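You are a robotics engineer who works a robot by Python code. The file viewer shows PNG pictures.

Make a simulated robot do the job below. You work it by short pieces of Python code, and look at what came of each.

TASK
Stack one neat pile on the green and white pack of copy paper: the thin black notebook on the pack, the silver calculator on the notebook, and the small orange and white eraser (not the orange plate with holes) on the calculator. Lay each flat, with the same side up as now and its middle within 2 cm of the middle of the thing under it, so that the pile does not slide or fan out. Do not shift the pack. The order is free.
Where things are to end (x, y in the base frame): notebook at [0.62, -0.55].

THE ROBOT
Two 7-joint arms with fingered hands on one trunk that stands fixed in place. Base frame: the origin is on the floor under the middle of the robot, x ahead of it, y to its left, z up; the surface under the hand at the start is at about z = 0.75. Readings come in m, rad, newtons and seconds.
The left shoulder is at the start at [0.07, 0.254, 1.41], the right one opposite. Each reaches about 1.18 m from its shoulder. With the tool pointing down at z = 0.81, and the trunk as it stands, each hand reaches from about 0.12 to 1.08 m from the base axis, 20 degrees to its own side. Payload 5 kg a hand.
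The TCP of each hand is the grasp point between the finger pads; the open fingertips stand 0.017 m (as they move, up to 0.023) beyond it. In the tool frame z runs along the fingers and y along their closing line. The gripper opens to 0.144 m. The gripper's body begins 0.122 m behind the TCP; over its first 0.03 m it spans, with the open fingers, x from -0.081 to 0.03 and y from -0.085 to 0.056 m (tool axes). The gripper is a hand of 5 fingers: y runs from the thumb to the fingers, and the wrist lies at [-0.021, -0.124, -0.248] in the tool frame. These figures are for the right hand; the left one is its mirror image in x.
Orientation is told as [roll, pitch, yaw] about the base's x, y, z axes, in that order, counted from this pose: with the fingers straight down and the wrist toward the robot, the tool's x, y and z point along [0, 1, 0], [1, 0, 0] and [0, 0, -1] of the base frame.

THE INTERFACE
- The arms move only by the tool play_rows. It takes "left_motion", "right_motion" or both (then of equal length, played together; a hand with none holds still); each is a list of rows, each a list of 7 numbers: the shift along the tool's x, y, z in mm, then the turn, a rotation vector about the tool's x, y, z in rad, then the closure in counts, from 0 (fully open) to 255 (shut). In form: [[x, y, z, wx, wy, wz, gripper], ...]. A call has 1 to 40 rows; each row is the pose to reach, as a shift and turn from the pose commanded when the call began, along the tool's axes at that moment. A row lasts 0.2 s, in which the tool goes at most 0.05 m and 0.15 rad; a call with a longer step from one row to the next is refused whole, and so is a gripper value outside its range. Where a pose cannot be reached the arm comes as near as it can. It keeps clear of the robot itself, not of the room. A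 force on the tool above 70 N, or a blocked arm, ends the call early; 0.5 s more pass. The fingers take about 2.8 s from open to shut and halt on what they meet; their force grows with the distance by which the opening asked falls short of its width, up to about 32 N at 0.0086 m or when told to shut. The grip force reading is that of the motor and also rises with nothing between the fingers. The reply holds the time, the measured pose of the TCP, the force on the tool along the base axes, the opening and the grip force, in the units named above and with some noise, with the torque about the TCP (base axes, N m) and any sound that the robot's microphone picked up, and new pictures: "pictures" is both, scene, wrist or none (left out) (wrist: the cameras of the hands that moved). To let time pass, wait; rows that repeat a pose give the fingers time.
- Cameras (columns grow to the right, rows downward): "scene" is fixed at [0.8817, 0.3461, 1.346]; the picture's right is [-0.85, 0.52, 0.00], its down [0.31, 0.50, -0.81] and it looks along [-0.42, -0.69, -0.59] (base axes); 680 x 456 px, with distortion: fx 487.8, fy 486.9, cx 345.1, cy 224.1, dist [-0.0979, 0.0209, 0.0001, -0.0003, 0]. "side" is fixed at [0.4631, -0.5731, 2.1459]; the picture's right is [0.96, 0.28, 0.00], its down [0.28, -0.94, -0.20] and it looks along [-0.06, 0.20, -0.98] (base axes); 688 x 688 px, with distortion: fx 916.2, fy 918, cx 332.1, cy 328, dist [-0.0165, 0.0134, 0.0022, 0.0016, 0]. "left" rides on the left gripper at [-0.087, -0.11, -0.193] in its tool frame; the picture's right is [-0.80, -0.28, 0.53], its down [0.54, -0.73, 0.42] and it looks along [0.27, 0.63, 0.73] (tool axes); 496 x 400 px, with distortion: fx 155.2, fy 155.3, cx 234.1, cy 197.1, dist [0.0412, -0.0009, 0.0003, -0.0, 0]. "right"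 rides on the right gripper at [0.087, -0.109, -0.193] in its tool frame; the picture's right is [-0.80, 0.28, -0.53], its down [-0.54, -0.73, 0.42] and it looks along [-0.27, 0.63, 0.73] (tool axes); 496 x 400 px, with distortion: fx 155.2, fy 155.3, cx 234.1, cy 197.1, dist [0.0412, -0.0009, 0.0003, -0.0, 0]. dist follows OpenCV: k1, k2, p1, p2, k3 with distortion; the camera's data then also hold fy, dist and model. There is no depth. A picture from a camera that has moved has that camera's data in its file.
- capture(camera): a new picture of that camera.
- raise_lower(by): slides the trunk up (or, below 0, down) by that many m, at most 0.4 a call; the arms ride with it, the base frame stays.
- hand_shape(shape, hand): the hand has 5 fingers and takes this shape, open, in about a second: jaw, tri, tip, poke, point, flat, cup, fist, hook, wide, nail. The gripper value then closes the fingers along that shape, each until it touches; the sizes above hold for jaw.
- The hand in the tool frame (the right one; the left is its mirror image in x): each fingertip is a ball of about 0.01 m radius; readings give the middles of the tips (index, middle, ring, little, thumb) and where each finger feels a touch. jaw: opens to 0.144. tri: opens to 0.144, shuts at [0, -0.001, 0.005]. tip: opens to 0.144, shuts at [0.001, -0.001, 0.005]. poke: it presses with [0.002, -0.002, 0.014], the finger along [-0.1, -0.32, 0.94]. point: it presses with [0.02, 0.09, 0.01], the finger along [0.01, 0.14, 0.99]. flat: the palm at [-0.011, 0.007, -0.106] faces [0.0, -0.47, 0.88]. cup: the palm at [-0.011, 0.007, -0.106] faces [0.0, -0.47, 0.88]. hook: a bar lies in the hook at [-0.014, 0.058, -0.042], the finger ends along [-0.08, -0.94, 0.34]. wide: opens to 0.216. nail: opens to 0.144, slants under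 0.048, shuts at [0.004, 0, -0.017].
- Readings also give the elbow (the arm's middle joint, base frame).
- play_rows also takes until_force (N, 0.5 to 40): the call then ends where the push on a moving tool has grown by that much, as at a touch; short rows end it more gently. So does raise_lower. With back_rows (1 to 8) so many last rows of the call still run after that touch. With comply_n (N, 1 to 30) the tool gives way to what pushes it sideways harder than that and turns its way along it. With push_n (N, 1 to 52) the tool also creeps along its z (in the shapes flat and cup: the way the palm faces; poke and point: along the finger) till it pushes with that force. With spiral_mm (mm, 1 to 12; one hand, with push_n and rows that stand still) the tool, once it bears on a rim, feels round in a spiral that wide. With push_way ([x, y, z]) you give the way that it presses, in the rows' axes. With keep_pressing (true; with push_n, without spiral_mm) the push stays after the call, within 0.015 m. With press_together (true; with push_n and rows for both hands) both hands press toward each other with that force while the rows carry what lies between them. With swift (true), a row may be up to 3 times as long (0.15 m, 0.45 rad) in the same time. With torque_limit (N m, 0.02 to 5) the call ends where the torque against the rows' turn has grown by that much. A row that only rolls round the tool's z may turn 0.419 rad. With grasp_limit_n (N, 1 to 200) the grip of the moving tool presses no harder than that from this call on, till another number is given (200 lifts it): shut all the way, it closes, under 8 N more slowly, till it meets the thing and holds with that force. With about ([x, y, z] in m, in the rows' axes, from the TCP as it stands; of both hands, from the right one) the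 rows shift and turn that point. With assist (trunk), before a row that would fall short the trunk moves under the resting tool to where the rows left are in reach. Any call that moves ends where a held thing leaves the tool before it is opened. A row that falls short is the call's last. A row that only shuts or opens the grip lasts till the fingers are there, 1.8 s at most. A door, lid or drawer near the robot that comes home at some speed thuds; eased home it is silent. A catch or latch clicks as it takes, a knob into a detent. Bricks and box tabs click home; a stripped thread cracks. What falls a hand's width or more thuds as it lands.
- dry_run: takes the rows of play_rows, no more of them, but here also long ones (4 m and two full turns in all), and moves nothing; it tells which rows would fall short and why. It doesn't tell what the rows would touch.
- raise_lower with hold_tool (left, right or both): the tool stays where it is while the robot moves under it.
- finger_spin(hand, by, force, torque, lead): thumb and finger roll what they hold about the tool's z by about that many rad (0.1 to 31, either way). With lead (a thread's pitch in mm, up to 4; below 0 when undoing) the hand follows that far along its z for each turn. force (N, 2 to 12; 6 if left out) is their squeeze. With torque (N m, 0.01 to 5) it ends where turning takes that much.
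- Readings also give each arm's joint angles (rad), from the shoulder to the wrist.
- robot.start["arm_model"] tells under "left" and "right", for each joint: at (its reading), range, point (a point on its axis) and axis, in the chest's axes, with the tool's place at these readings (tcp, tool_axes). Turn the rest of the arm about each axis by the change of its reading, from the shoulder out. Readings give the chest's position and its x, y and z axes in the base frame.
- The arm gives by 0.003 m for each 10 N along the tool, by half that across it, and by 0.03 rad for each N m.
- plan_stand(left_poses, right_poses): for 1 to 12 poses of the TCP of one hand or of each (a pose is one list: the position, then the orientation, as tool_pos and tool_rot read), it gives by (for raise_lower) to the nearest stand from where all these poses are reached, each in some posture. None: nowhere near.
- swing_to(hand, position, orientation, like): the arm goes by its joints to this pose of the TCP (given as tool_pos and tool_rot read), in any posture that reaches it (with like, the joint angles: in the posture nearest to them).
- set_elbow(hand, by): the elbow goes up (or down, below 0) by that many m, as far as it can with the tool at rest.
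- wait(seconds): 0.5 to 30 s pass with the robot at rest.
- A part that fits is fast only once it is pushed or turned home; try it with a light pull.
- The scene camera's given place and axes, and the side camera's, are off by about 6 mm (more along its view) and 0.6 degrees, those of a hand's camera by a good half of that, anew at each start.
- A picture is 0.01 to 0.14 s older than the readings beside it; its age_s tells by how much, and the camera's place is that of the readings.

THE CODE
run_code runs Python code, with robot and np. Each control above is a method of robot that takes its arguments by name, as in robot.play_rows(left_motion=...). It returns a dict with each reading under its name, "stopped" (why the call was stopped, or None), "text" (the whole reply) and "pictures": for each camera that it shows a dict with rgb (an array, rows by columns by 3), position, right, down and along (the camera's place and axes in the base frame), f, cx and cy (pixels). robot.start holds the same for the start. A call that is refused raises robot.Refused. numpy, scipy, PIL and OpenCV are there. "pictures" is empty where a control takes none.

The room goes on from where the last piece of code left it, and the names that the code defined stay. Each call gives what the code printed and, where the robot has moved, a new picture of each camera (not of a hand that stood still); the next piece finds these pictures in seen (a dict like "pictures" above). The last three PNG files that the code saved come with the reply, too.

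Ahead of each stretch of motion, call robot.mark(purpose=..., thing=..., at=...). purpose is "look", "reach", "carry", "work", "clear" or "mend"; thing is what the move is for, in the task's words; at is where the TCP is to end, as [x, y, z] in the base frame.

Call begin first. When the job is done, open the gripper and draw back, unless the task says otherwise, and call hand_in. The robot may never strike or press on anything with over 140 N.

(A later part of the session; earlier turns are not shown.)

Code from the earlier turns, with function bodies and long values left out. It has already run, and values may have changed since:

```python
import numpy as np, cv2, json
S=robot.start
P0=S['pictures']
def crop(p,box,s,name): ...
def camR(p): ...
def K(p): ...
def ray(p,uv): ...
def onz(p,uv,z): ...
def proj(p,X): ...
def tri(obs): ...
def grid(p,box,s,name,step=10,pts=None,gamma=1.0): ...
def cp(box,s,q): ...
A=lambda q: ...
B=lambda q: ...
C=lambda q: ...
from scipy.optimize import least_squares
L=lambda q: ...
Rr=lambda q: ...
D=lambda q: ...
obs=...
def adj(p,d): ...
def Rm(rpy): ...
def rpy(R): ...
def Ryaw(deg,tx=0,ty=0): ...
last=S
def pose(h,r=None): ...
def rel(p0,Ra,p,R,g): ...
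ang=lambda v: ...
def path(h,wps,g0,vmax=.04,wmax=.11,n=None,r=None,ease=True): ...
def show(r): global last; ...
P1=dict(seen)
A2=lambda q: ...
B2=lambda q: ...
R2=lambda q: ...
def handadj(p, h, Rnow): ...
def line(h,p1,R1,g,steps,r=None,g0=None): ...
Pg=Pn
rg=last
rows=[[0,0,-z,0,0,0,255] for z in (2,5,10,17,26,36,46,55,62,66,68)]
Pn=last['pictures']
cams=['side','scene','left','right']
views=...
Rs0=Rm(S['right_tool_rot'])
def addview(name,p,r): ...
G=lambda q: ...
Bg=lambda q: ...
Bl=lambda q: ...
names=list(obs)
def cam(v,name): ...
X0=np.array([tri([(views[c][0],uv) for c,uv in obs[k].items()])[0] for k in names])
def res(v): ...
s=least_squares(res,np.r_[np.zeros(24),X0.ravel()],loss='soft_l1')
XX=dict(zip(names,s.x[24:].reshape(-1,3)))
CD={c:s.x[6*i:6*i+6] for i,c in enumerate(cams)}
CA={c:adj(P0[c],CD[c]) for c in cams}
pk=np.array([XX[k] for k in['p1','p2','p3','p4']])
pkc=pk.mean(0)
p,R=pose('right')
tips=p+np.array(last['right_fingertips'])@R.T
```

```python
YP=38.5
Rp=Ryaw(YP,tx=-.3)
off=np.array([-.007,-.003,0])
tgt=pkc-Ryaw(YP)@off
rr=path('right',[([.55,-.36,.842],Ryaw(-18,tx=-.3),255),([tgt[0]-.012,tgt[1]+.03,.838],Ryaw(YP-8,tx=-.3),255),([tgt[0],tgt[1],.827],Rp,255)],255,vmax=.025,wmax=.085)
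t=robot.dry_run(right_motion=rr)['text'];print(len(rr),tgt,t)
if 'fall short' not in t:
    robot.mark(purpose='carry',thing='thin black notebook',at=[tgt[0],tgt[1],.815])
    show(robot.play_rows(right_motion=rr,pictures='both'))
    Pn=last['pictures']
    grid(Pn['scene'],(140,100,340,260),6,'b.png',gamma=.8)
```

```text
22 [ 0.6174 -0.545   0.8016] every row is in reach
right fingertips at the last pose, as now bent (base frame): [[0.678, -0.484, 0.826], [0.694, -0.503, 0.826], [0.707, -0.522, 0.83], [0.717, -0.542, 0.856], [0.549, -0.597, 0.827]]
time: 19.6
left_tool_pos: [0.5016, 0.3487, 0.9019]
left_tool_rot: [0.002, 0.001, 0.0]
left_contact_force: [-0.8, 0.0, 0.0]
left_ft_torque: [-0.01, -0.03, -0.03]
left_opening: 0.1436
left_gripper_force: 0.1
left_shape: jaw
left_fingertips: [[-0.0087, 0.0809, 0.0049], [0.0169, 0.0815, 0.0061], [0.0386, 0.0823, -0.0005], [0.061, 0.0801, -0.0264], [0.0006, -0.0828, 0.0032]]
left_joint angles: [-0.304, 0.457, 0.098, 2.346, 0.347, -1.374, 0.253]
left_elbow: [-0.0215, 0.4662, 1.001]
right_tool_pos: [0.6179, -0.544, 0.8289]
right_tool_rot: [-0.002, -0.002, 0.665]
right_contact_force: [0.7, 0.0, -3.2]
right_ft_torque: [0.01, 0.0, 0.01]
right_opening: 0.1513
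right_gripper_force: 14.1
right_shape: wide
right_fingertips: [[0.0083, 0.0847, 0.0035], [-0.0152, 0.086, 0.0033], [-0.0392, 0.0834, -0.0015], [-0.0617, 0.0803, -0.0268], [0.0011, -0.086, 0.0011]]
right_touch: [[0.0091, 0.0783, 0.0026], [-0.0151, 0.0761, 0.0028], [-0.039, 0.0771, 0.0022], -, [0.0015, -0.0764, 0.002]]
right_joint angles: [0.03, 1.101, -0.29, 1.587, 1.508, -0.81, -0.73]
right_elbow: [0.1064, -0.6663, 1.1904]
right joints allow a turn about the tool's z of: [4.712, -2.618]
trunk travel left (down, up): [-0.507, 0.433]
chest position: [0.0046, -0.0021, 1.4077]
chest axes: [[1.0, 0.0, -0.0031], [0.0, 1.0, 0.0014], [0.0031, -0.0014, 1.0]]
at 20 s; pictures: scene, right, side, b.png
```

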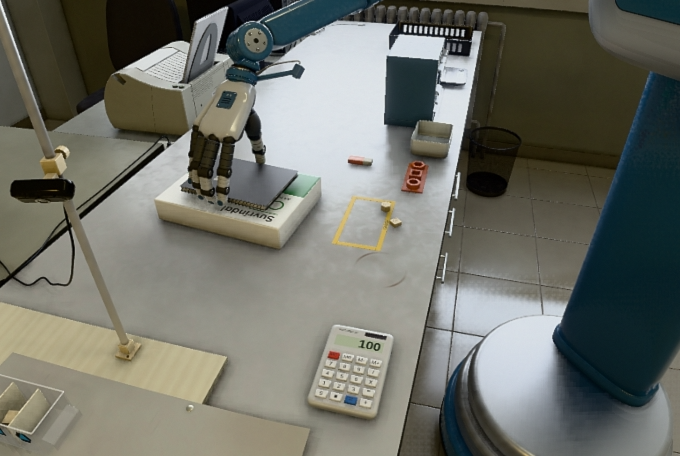

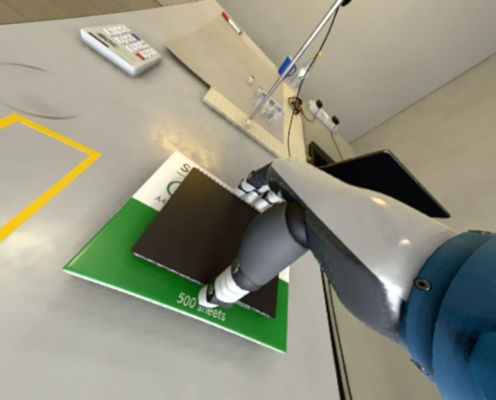

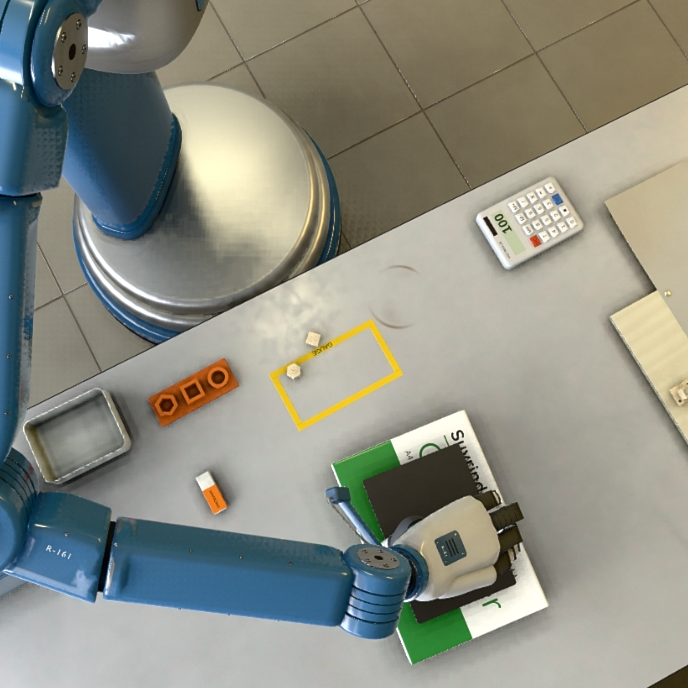

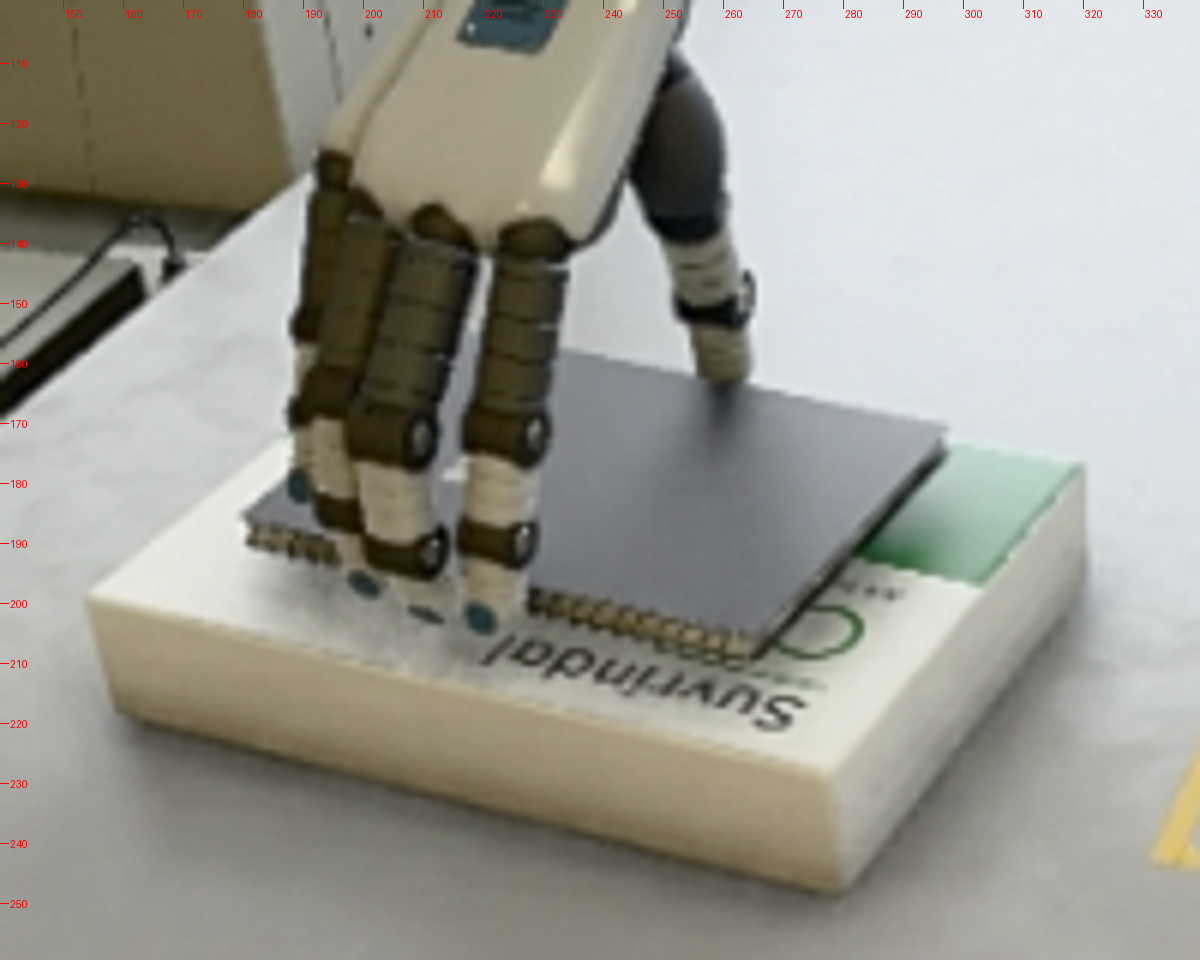

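```python
E=lambda q:cp((140,100),6,q)
p,R=pose('right')
zt=p[2]-.002
c=[onz(CA['scene'],E(q),zt) for q in [(243,515),(760,643),(948,428)]]
print(c,(c[0]+c[2])/2,ang(c[1]-c[2]),ang(c[0]-c[1]))
ux=np.array([np.cos(np.radians(YP)),np.sin(np.radians(YP)),0]);vx=np.array([-ux[1],ux[0],0])
want=np.array([[pkc[0],pkc[1],zt]+a*.074*ux+b*.105*vx for a in(-1,1) for b in(-1,1)])
grid(seen['side'],(320,400,560,680),4,'a.png',gamma=.8,pts=list(proj(CA['side'],want))+list(proj(CA['side'],pk)))
```

```text
[array([ 0.7359, -0.5845,  0.8269]), array([ 0.6109, -0.4155,  0.8269]), array([ 0.4963, -0.5104,  0.8269])] [ 0.6161 -0.5475  0.8269] 39.60693866522913 -53.52383370532672
at 20 s; pictures: a.png
```

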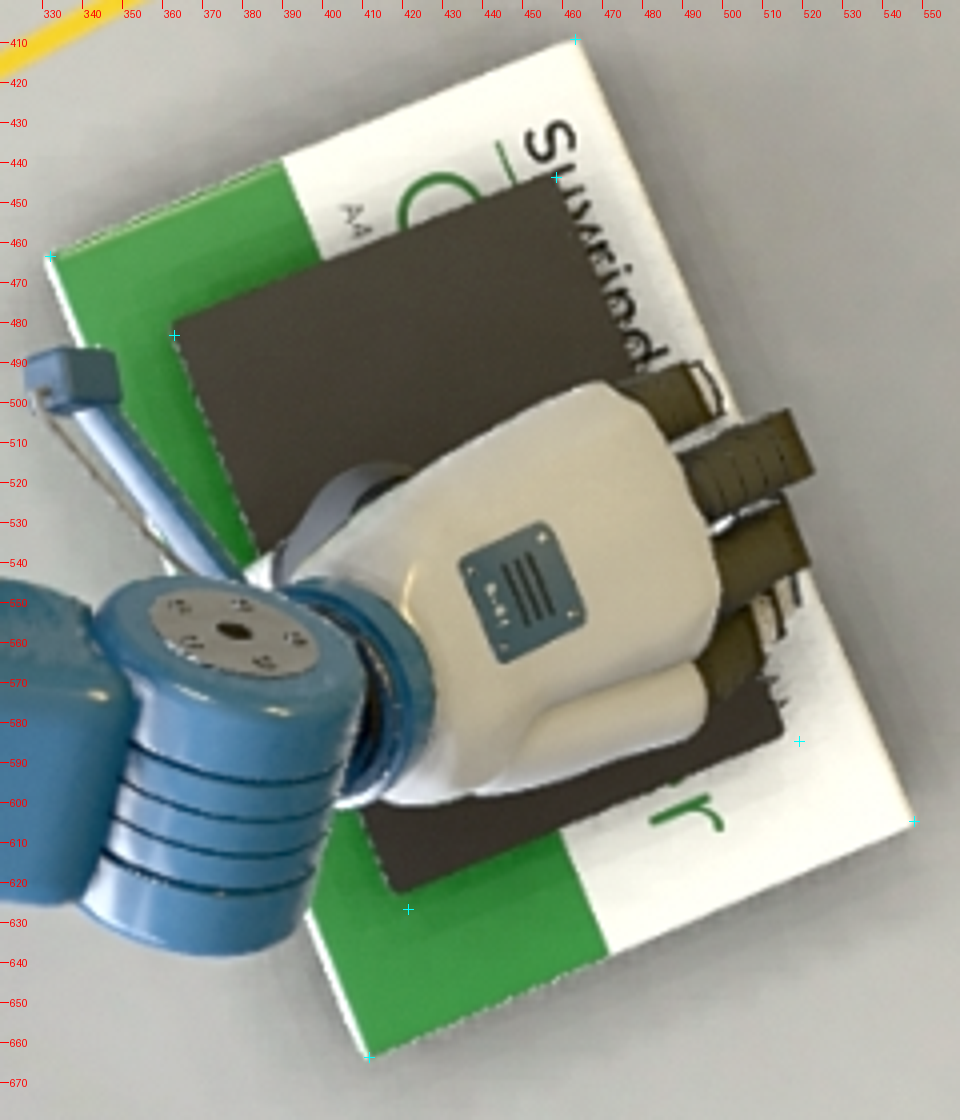

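```python
p,R=pose('right')
zs=[.826,.823,.820]+list(np.arange(.8185,.808,-.0013))
show(robot.play_rows(right_motion=line('right',p+[.002,-.0045,0],Ryaw(np.degrees(.665)+.8,tx=-.1),255,zs),until_force=3.5,pictures='both'))
Pn=last['pictures']
grid(Pn['scene'],(140,100,340,260),6,'b.png',gamma=.8)
```

```text
time: 21.8
left_tool_pos: [0.5017, 0.3486, 0.902]
left_tool_rot: [0.002, 0.001, 0.0]
left_contact_force: [-0.1, 0.1, 0.6]
left_ft_torque: [0.0, 0.02, 0.01]
left_opening: 0.1436
left_gripper_force: 0.0
left_shape: jaw
left_fingertips: [[-0.0087, 0.0809, 0.0049], [0.0169, 0.0815, 0.0061], [0.0386, 0.0823, -0.0005], [0.061, 0.0801, -0.0264], [0.0006, -0.0828, 0.0032]]
left_joint angles: [-0.304, 0.457, 0.098, 2.346, 0.347, -1.374, 0.253]
left_elbow: [-0.0215, 0.4662, 1.001]
right_tool_pos: [0.6191, -0.5484, 0.8167]
right_tool_rot: [0.0, -0.005, 0.682]
right_contact_force: [-0.4, 0.3, -2.4]
right_ft_torque: [0.0, -0.07, -0.03]
right_opening: 0.1513
right_gripper_force: 14.1
right_shape: wide
right_fingertips: [[0.0083, 0.0847, 0.0035], [-0.0152, 0.086, 0.0033], [-0.0392, 0.0834, -0.0015], [-0.0617, 0.0803, -0.0268], [0.0011, -0.086, 0.0011]]
right_touch: [[0.009, 0.0781, 0.003], [-0.015, 0.0771, 0.0025], [-0.0394, 0.0776, 0.0022], -, [0.0014, -0.0767, 0.0018]]
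right_joint angles: [0.045, 1.079, -0.295, 1.545, 1.529, -0.826, -0.791]
right_elbow: [0.1155, -0.6624, 1.1812]
right joints allow a turn about the tool's z of: [4.712, -2.443]
trunk travel left (down, up): [-0.507, 0.433]
chest position: [0.0045, -0.0021, 1.4076]
chest axes: [[1.0, 0.0, -0.003], [0.0, 1.0, 0.0014], [0.003, -0.0014, 1.0]]
stopped in row 8 (right hand): the force on the tool changed by as much as was asked; the commanded pose now lies on the row's line, as far along as the tool got
at 22 s; pictures: scene, right, side, b.png
```

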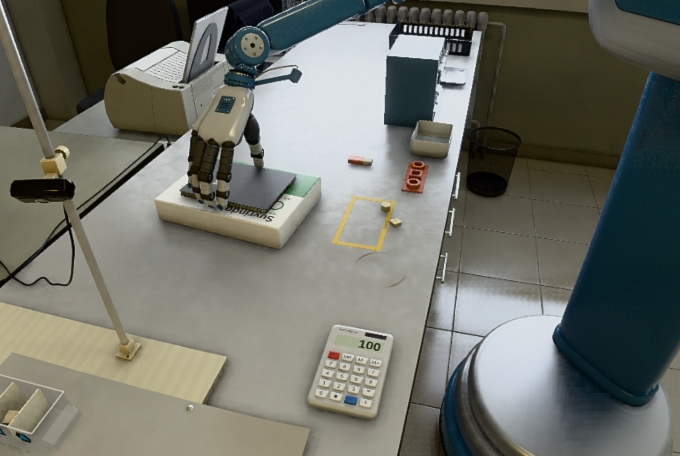

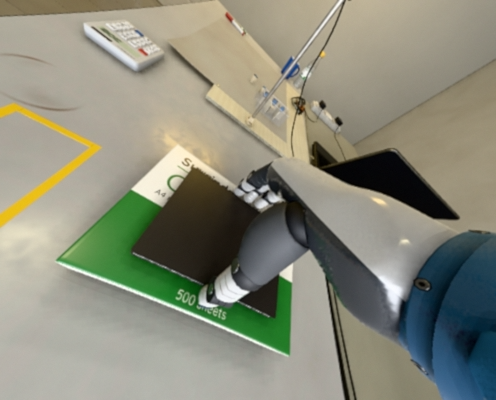

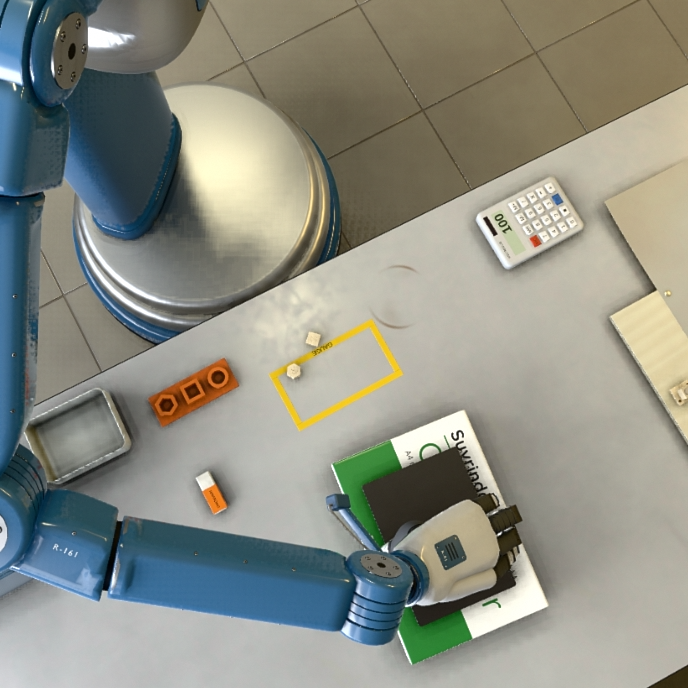

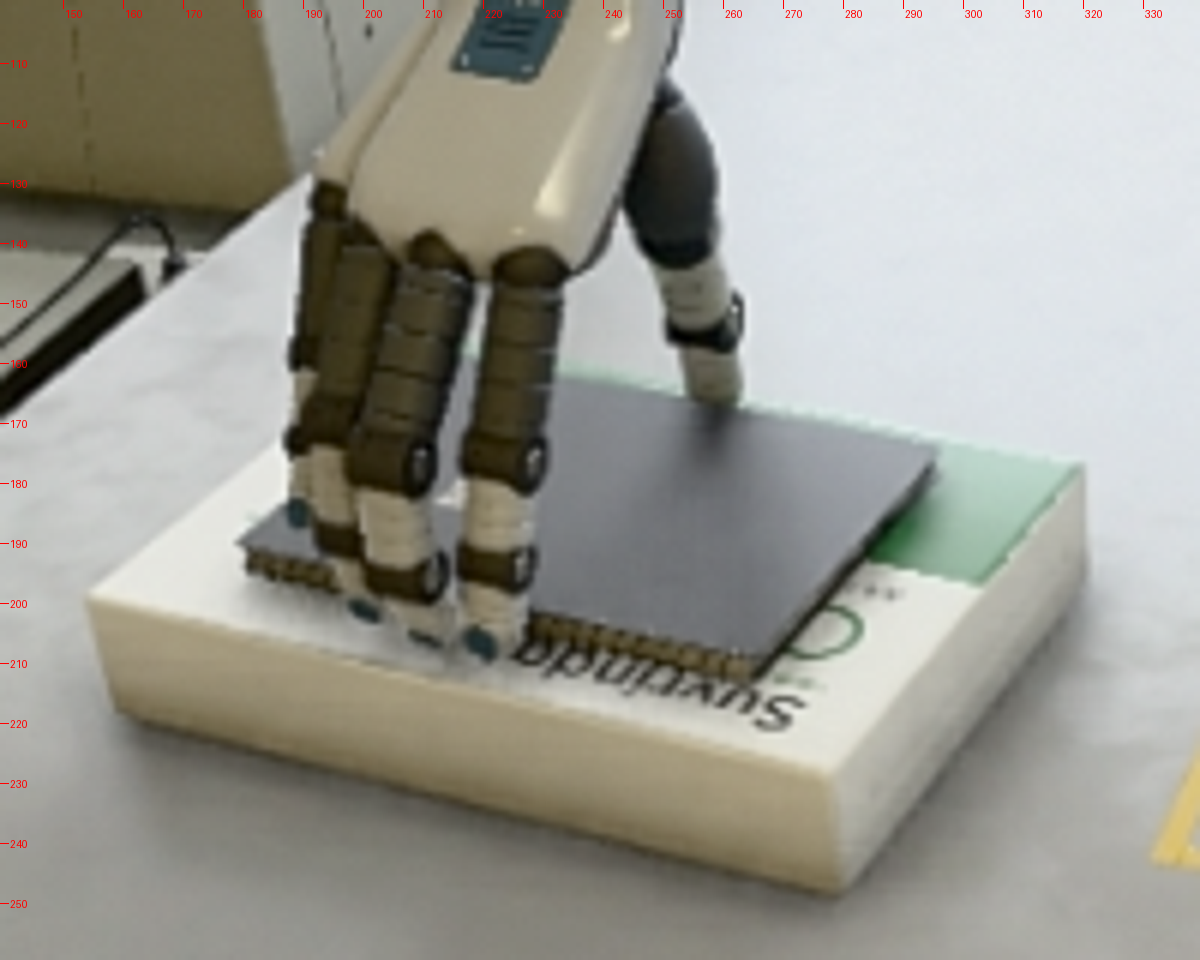

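```python
def handadj(p,h,Rnow):
    Q=Rnow@Rm(S[h+'_tool_rot']).T
    return adj(p,np.r_[Q@CD[h][:3],Q@CD[h][3:]])
cr1=handadj(P1['right'],'right',Rm([0.001,-0.001,-0.782]))
grid(seen['side'],(465,165,595,280),9,'a.png',gamma=1.3)
grid(seen['scene'],(295,315,405,430),9,'b.png',gamma=1)
grid(P1['right'],(0,90,180,225),7,'c.png',gamma=1)
```

```text
at 22 s; pictures: a.png, b.png, c.png
```

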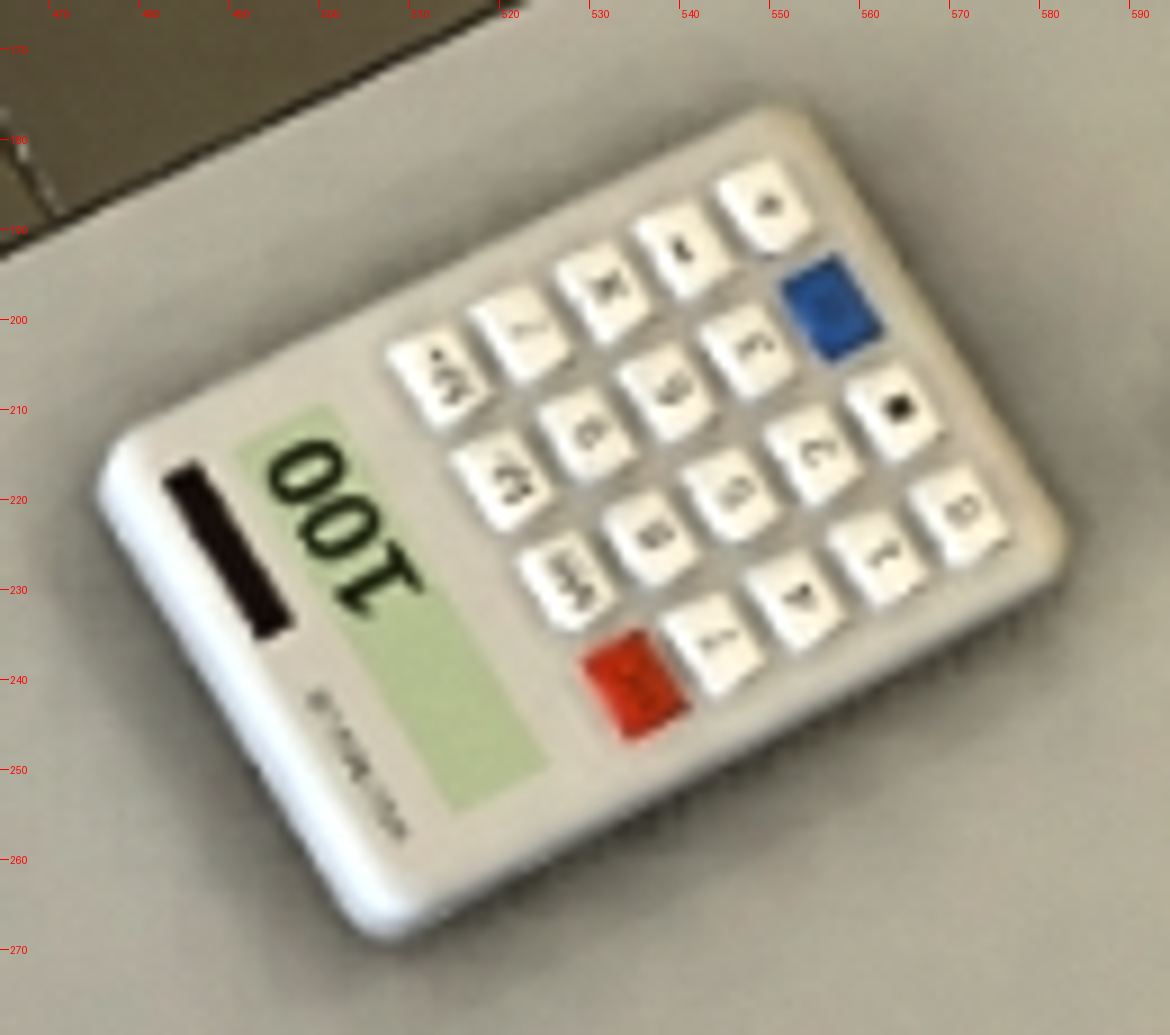

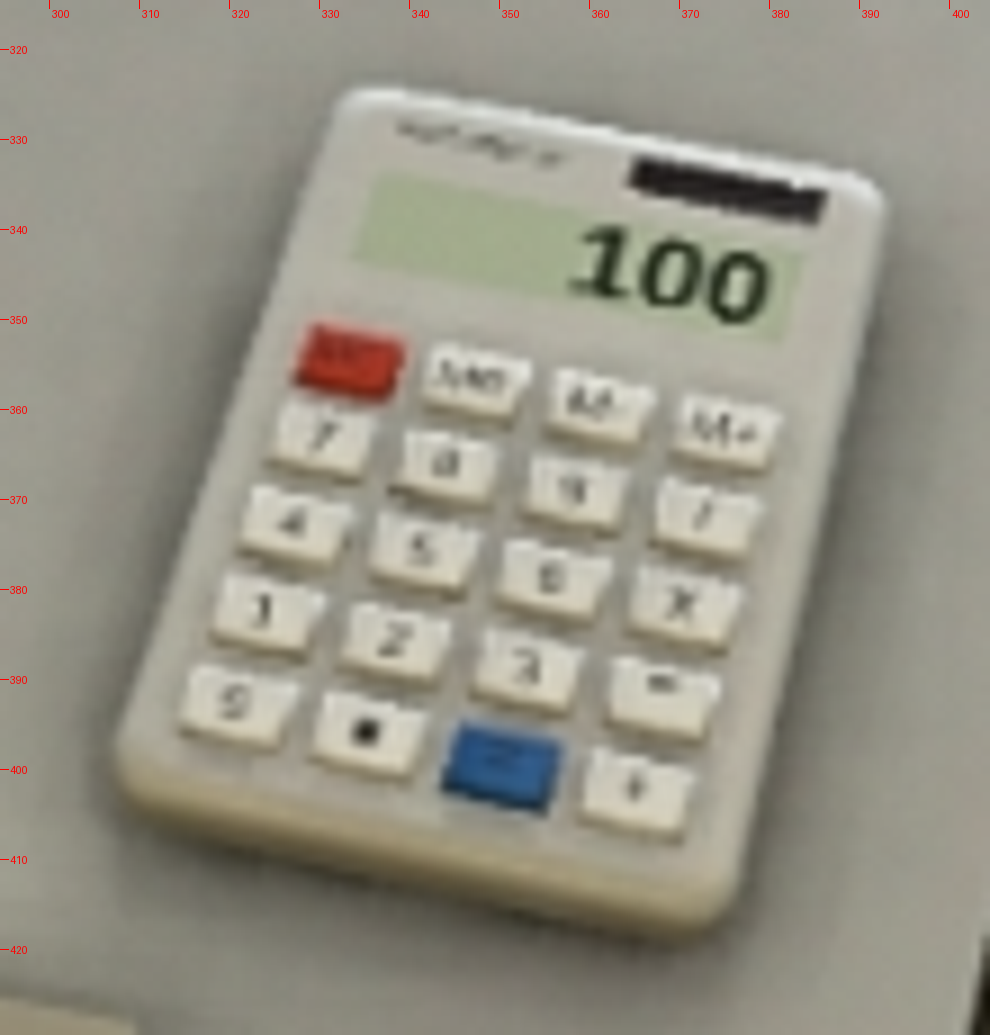

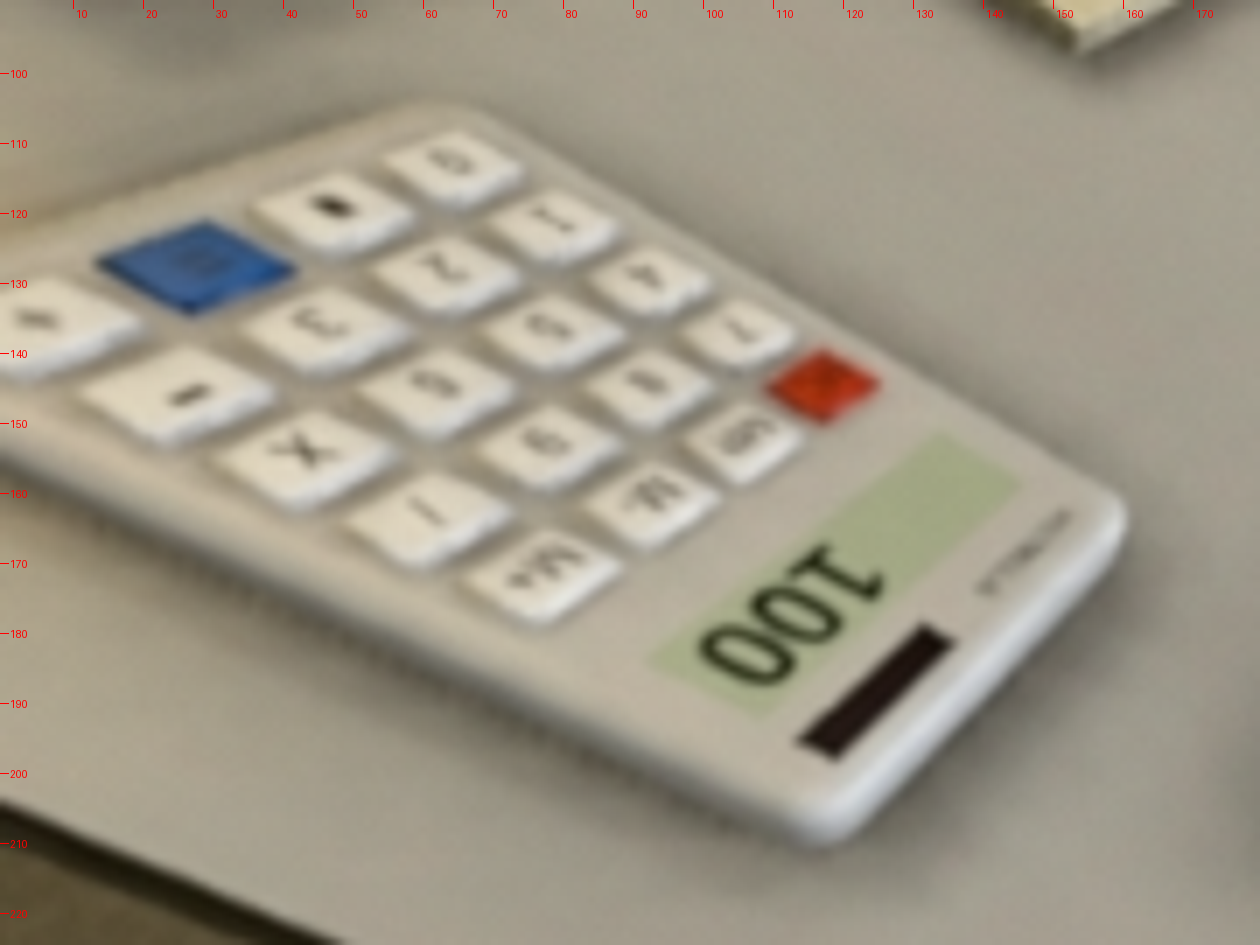

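```python
a3=lambda q:cp((465,165),9,q);b3=lambda q:cp((295,315),9,q);c3=lambda q:cp((0,90),7,q)
F={'dot':((898,407),(367,733),(335,207)),'plus':((767,204),(634,788),(37,320)),'zero':((962,513),(234,702),(452,162)),
'X':((607,288),(680,603),(310,452)),'seven':((717,643),(322,433),(742,327)),'Mp':((443,377),(724,430),(545,570)),
'd1':((232,452),(805,252),(765,717)),'d2':((323,403),(779,341),(645,660)),'d3':((551,765),(350,262),(942,432)),'d4':((459,816),(377,172),(1023,484)),'sol':((229,551),(728,190),(878,691))}
FX={}
for k,(a,b,c) in F.items():
    X,e=tri([(CA['side'],a3(a)),(CA['scene'],b3(b)),(cr1,c3(c))]);FX[k]=X;print(k,X,e)
print(ang(FX['d3']+FX['d4']-FX['d1']-FX['d2']),ang(FX['zero']-FX['plus']),ang(FX['plus']-FX['Mp']),ang(FX['zero']-FX['seven']))
ay=np.radians(-44.7);uc=np.array([np.cos(ay),np.sin(ay),0]);vc=np.array([-uc[1],uc[0],0])
o=FX['seven']*[1,1,0]
for nm,qs,z in [('near',[(200,383),(450,258),(700,128)],.760),('far',[(480,895),(760,742),(1020,597)],.763),('top',[(130,555),(230,715),(325,870)],.762),('bot',[(830,150),(940,315),(1040,470)],.759)]:
    print(nm,[np.round([(onz(CA['side'],a3(q),z)-o)@uc,(onz(CA['side'],a3(q),z)-o)@vc],4) for q in qs])
print({k:np.round([(X-o)@uc,(X-o)@vc,X[2]],4) for k,X in FX.items()})
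```

```text
dot [ 0.6859 -0.0141  0.765 ] [array([0.2, 0.2]), array([ 0.2, -0.1]), array([-0.2,  0. ])]
plus [0.6551 0.0158 0.7648] [array([0.3, 0.3]), array([ 0.5, -0. ]), array([ 0.1, -0.1])]
zero [ 0.7011 -0.0296  0.765 ] [array([ 0.2, -0.1]), array([ 0.2, -0. ]), array([0.3, 0.1])]
X [ 0.6313 -0.0083  0.7667] [array([0.2, 0.3]), array([ 0.4, -0.1]), array([-0.3, -0.1])]
seven [ 0.665  -0.0661  0.7686] [array([ 0.2, -0.1]), array([-0. , -0.2]), array([0.1, 0.2])]
Mp [ 0.6073 -0.0326  0.7681] [array([0.1, 0.1]), array([ 0.2, -0. ]), array([0.1, 0. ])]
d1 [ 0.575  -0.0569  0.7689] [array([0. , 0.1]), array([-0. , -0.1]), array([-0.3,  0.1])]
d2 [ 0.5887 -0.0432  0.7679] [array([0.4, 0.1]), array([0.5, 0. ]), array([ 0.4, -0. ])]
d3 [ 0.6425 -0.096   0.7676] [array([0.1, 0.2]), array([ 0.1, -0.2]), array([-0.3, -0. ])]
d4 [ 0.629  -0.1096  0.7686] [array([-0.1, -0. ]), array([0.2, 0.2]), array([ 0.3, -0.3])]
sol [ 0.5788 -0.0746  0.7692] [array([-0., -0.]), array([0.2, 0.1]), array([ 0.2, -0.2])]
-44.36634512392114 -44.63240547748294 45.405235131310505 45.33778342851911
near [array([-0.0861, -0.0521]), array([-0.0847, -0.0014]), array([-0.0841,  0.0503])]
far [array([ 0.0181, -0.0584]), array([ 0.018 , -0.0012]), array([0.0175, 0.0527])]
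top [array([-0.0644, -0.0798]), array([-0.0309, -0.0795]), array([ 0.0011, -0.0794])]
bot [array([-0.0697,  0.0688]), array([-0.0341,  0.0696]), array([-0.0012,  0.0698])]
{'dot': array([-0.0217,  0.0517,  0.765 ]), 'plus': array([-0.0647,  0.0514,  0.7648]), 'zero': array([-0.    ,  0.0514,  0.765 ]), 'X': array([-0.0646,  0.0174,  0.7667]), 'seven': array([0.    , 0.    , 0.7686]), 'Mp': array([-0.0645, -0.0167,  0.7681]), 'd1': array([-0.0704, -0.0567,  0.7689]), 'd2': array([-0.0704, -0.0374,  0.7679]), 'd3': array([ 0.005 , -0.037 ,  0.7676]), 'd4': array([ 0.005 , -0.0562,  0.7686]), 'sol': array([-0.0553, -0.0666,  0.7692])}
at 22 s; pictures: none, as the robot has not moved
```

```python
cc=o-.0328*uc-.005*vc;YC=-44.6
print(cc)
p,R=pose('right')
gc=cc-.002*vc
rel_rows=[[0,0,.8,0,0,0,255],[0,0,.8,0,0,0,56]]
rr=path('right',[(p+[0,0,.028],R,56),([.622,-.47,.868],Ryaw(24),70),([.632,-.14,.85],Ryaw(-36),108),([gc[0],gc[1],.798],Ryaw(YC),112)],56,vmax=.036,wmax=.11)
t=robot.dry_run(right_motion=rr)['text'];print(len(rr),t)
if 'fall short' not in t:
    robot.mark(purpose='clear',thing='thin black notebook',at=list(p+[0,0,.028]))
    r=robot.play_rows(right_motion=rel_rows);print(r['right_opening'],r['right_contact_force'],r['stopped'],r.get('right_touch'))
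    last=r
    if r['right_opening']>.163:
        rr=path('right',[(p+[0,0,.028],R,56),([.622,-.47,.868],Ryaw(24),70),([.632,-.14,.85],Ryaw(-36),108),([gc[0],gc[1],.798],Ryaw(YC),112)],56,vmax=.036,wmax=.11)
        robot.mark(purpose='reach',thing='silver calculator',at=[gc[0],gc[1],.773])
        show(robot.play_rows(right_motion=rr,pictures='both'))
        Pn=last['pictures']
        grid(Pn['scene'],(270,280,430,430),7,'b.png')
        grid(Pn['right'],(130,150,340,330),6,'c.png')
```

```text
[ 0.6381 -0.0466  0.    ]
20 every row is in reach
right fingertips at the last pose, as now bent (base frame): [[0.702, -0.101, 0.794], [0.686, -0.119, 0.794], [0.668, -0.135, 0.798], [0.649, -0.148, 0.824], [0.574, 0.013, 0.796]]
0.1683 [0.9, 0.2, 0.0] None None
time: 28.6
left_tool_pos: [0.5007, 0.3487, 0.9007]
left_tool_rot: [0.0, 0.001, 0.0]
left_contact_force: [-0.6, -0.5, 0.6]
left_ft_torque: [0.01, -0.01, -0.02]
left_opening: 0.1436
left_gripper_force: 0.2
left_shape: jaw
left_fingertips: [[-0.0087, 0.0809, 0.0049], [0.0169, 0.0815, 0.0061], [0.0386, 0.0823, -0.0005], [0.061, 0.0801, -0.0264], [0.0006, -0.0828, 0.0032]]
left_joint angles: [-0.304, 0.457, 0.096, 2.346, 0.346, -1.374, 0.255]
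left_elbow: [-0.0215, 0.4662, 1.001]
right_tool_pos: [0.636, -0.0475, 0.7976]
right_tool_rot: [-0.006, -0.001, -0.778]
right_contact_force: [0.6, -0.2, -0.3]
right_ft_torque: [-0.04, 0.01, -0.04]
right_opening: 0.1227
right_gripper_force: 0.0
right_shape: wide
right_fingertips: [[0.0092, 0.0707, 0.006], [-0.0146, 0.0708, 0.0062], [-0.0393, 0.0721, 0.0], [-0.0593, 0.0722, -0.0223], [-0.0005, -0.0727, 0.0039]]
right_joint angles: [0.229, 0.033, -0.677, 1.7, -0.483, -1.749, 1.33]
right_elbow: [0.2014, -0.2456, 0.961]
right joints allow a turn about the tool's z of: [0.349, -4.887]
trunk travel left (down, up): [-0.507, 0.433]
chest position: [0.0041, 0.0019, 1.4093]
chest axes: [[1.0, 0.0, -0.0032], [0.0, 1.0, -0.0015], [0.0032, 0.0015, 1.0]]
at 29 s; pictures: scene, right, side, b.png, c.png
```

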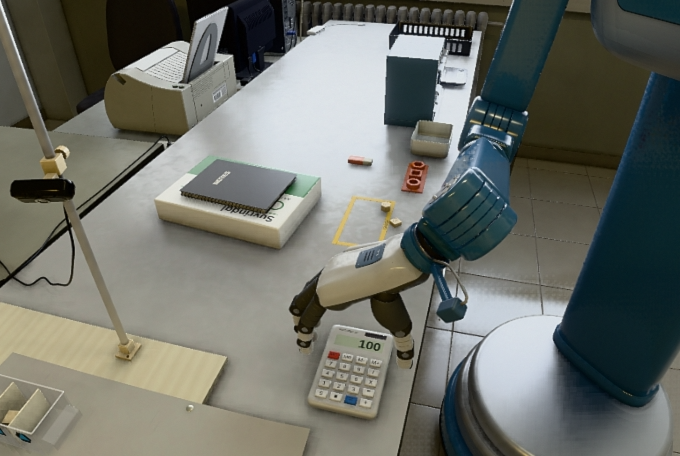

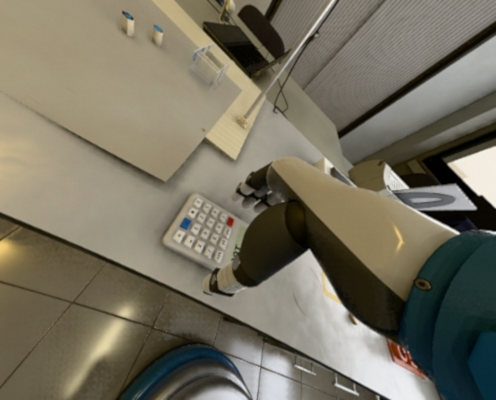

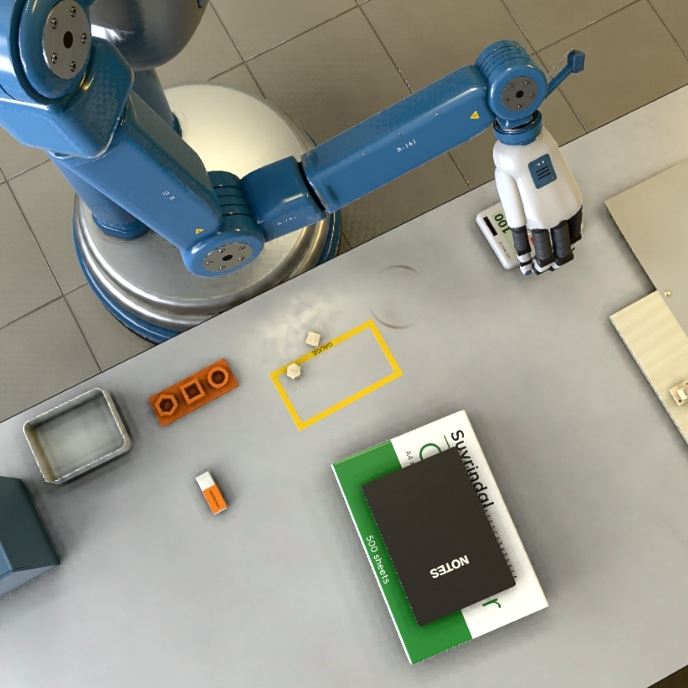

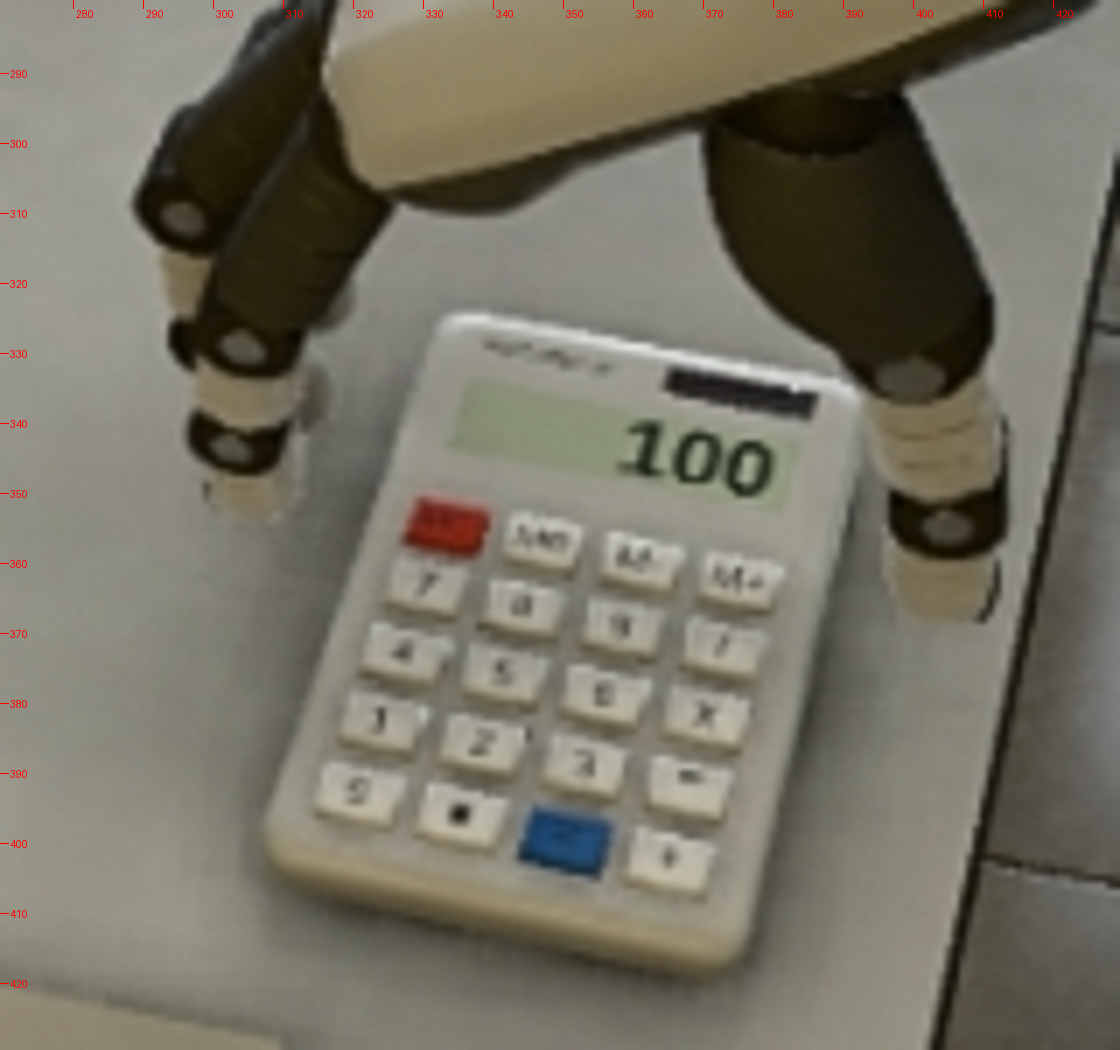

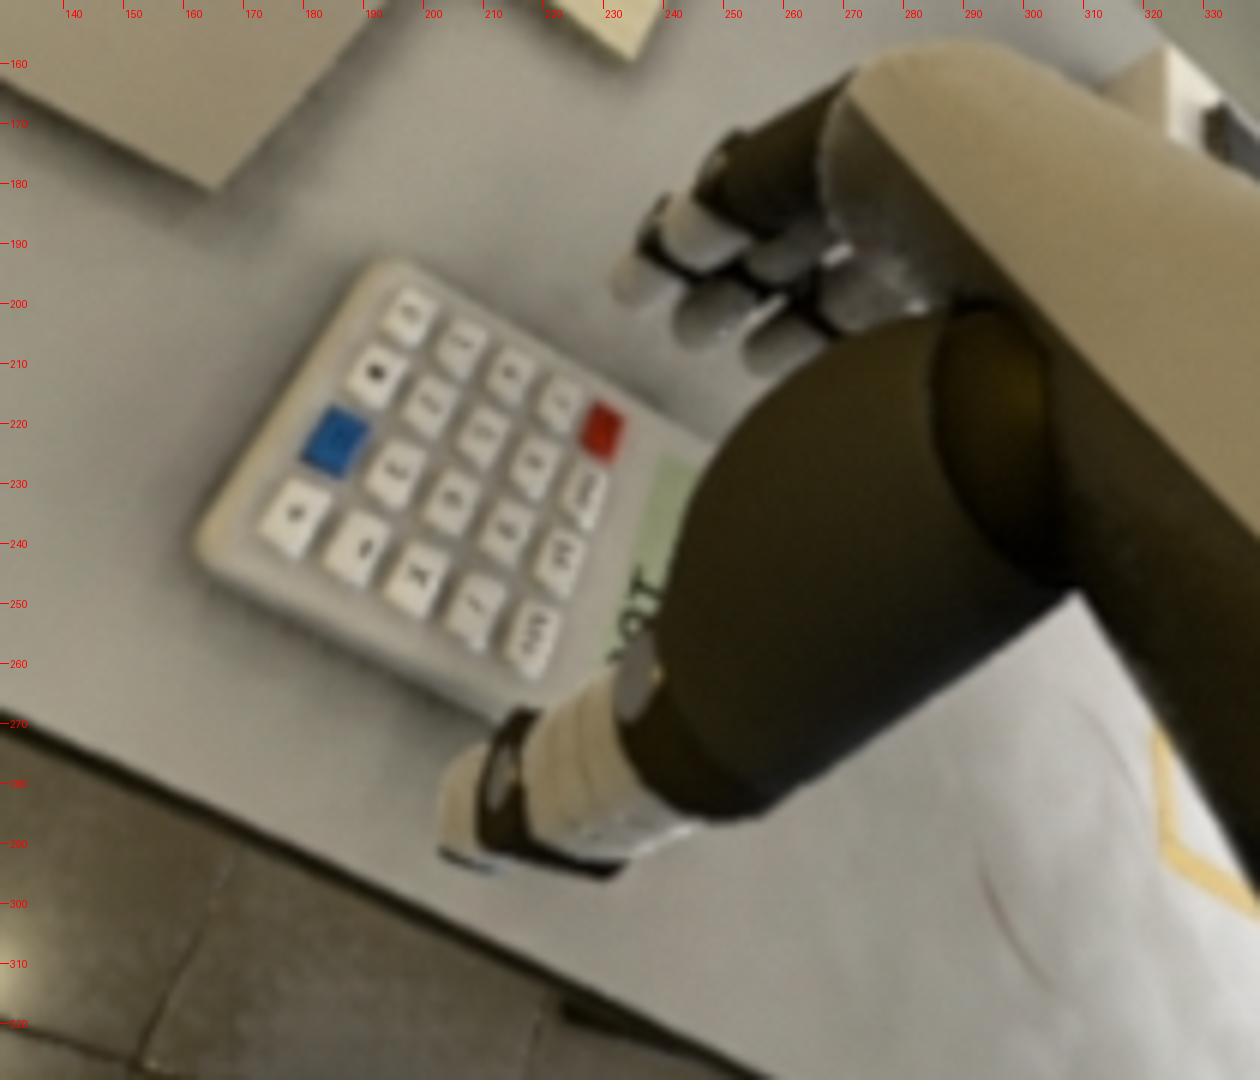

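```python
Rg=Ryaw(YC,tx=-.7)
rows=line('right',gc,Rg,118,[.793,.785,.777,.772,.7697,.7692])
rows+= [rows[-1][:6]+[255]]*3
show(robot.play_rows(right_motion=rows,grasp_limit_n=12,pictures='both'))
Pn=last['pictures'];Pgc=Pn;rgc=last
grid(Pn['scene'],(270,280,430,430),7,'b.png')
grid(Pn['right'],(130,150,340,330),6,'c.png')
```

```text
time: 31.7
left_tool_pos: [0.5007, 0.3488, 0.9008]
left_tool_rot: [0.0, 0.001, 0.0]
left_contact_force: [0.0, -0.4, -0.2]
left_mean force: [0.19, 0.02, -0.3]
left_ft_torque: [0.01, 0.02, -0.01]
left_opening: 0.1436
left_gripper_force: 0.1
left_shape: jaw
left_fingertips: [[-0.0087, 0.0809, 0.0049], [0.0169, 0.0815, 0.0061], [0.0386, 0.0823, -0.0005], [0.061, 0.0801, -0.0264], [0.0006, -0.0828, 0.0032]]
left_joint angles: [-0.304, 0.457, 0.096, 2.347, 0.346, -1.374, 0.255]
left_elbow: [-0.0215, 0.4662, 1.001]
right_tool_pos: [0.6351, -0.0476, 0.77]
right_tool_rot: [0.003, -0.01, -0.779]
right_contact_force: [-0.2, 0.6, 0.4]
right_mean force: [0.05, 0.01, 0.0]
right_ft_torque: [0.0, -0.02, 0.03]
right_opening: 0.0943
right_gripper_force: 12.5
right_shape: wide
right_fingertips: [[0.0091, 0.0563, 0.0067], [-0.0156, 0.0564, 0.0057], [-0.0393, 0.0564, -0.001], [-0.0599, 0.0601, -0.017], [0.0011, -0.0597, 0.0041]]
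right_touch: [[0.0092, 0.0493, 0.0056], [-0.0147, 0.0492, 0.0052], [-0.0386, 0.0477, 0.0018], -, [0.0005, -0.0505, 0.0033]]
right_joint angles: [0.218, 0.044, -0.689, 1.653, -0.483, -1.691, 1.375]
right_elbow: [0.2007, -0.2519, 0.9584]
right joints allow a turn about the tool's z of: [0.349, -4.887]
trunk travel left (down, up): [-0.507, 0.433]
chest position: [0.0041, 0.0019, 1.4093]
chest axes: [[1.0, 0.0, -0.0032], [0.0, 1.0, -0.0015], [0.0032, 0.0015, 1.0]]
at 32 s; pictures: scene, right, side, b.png, c.png
```

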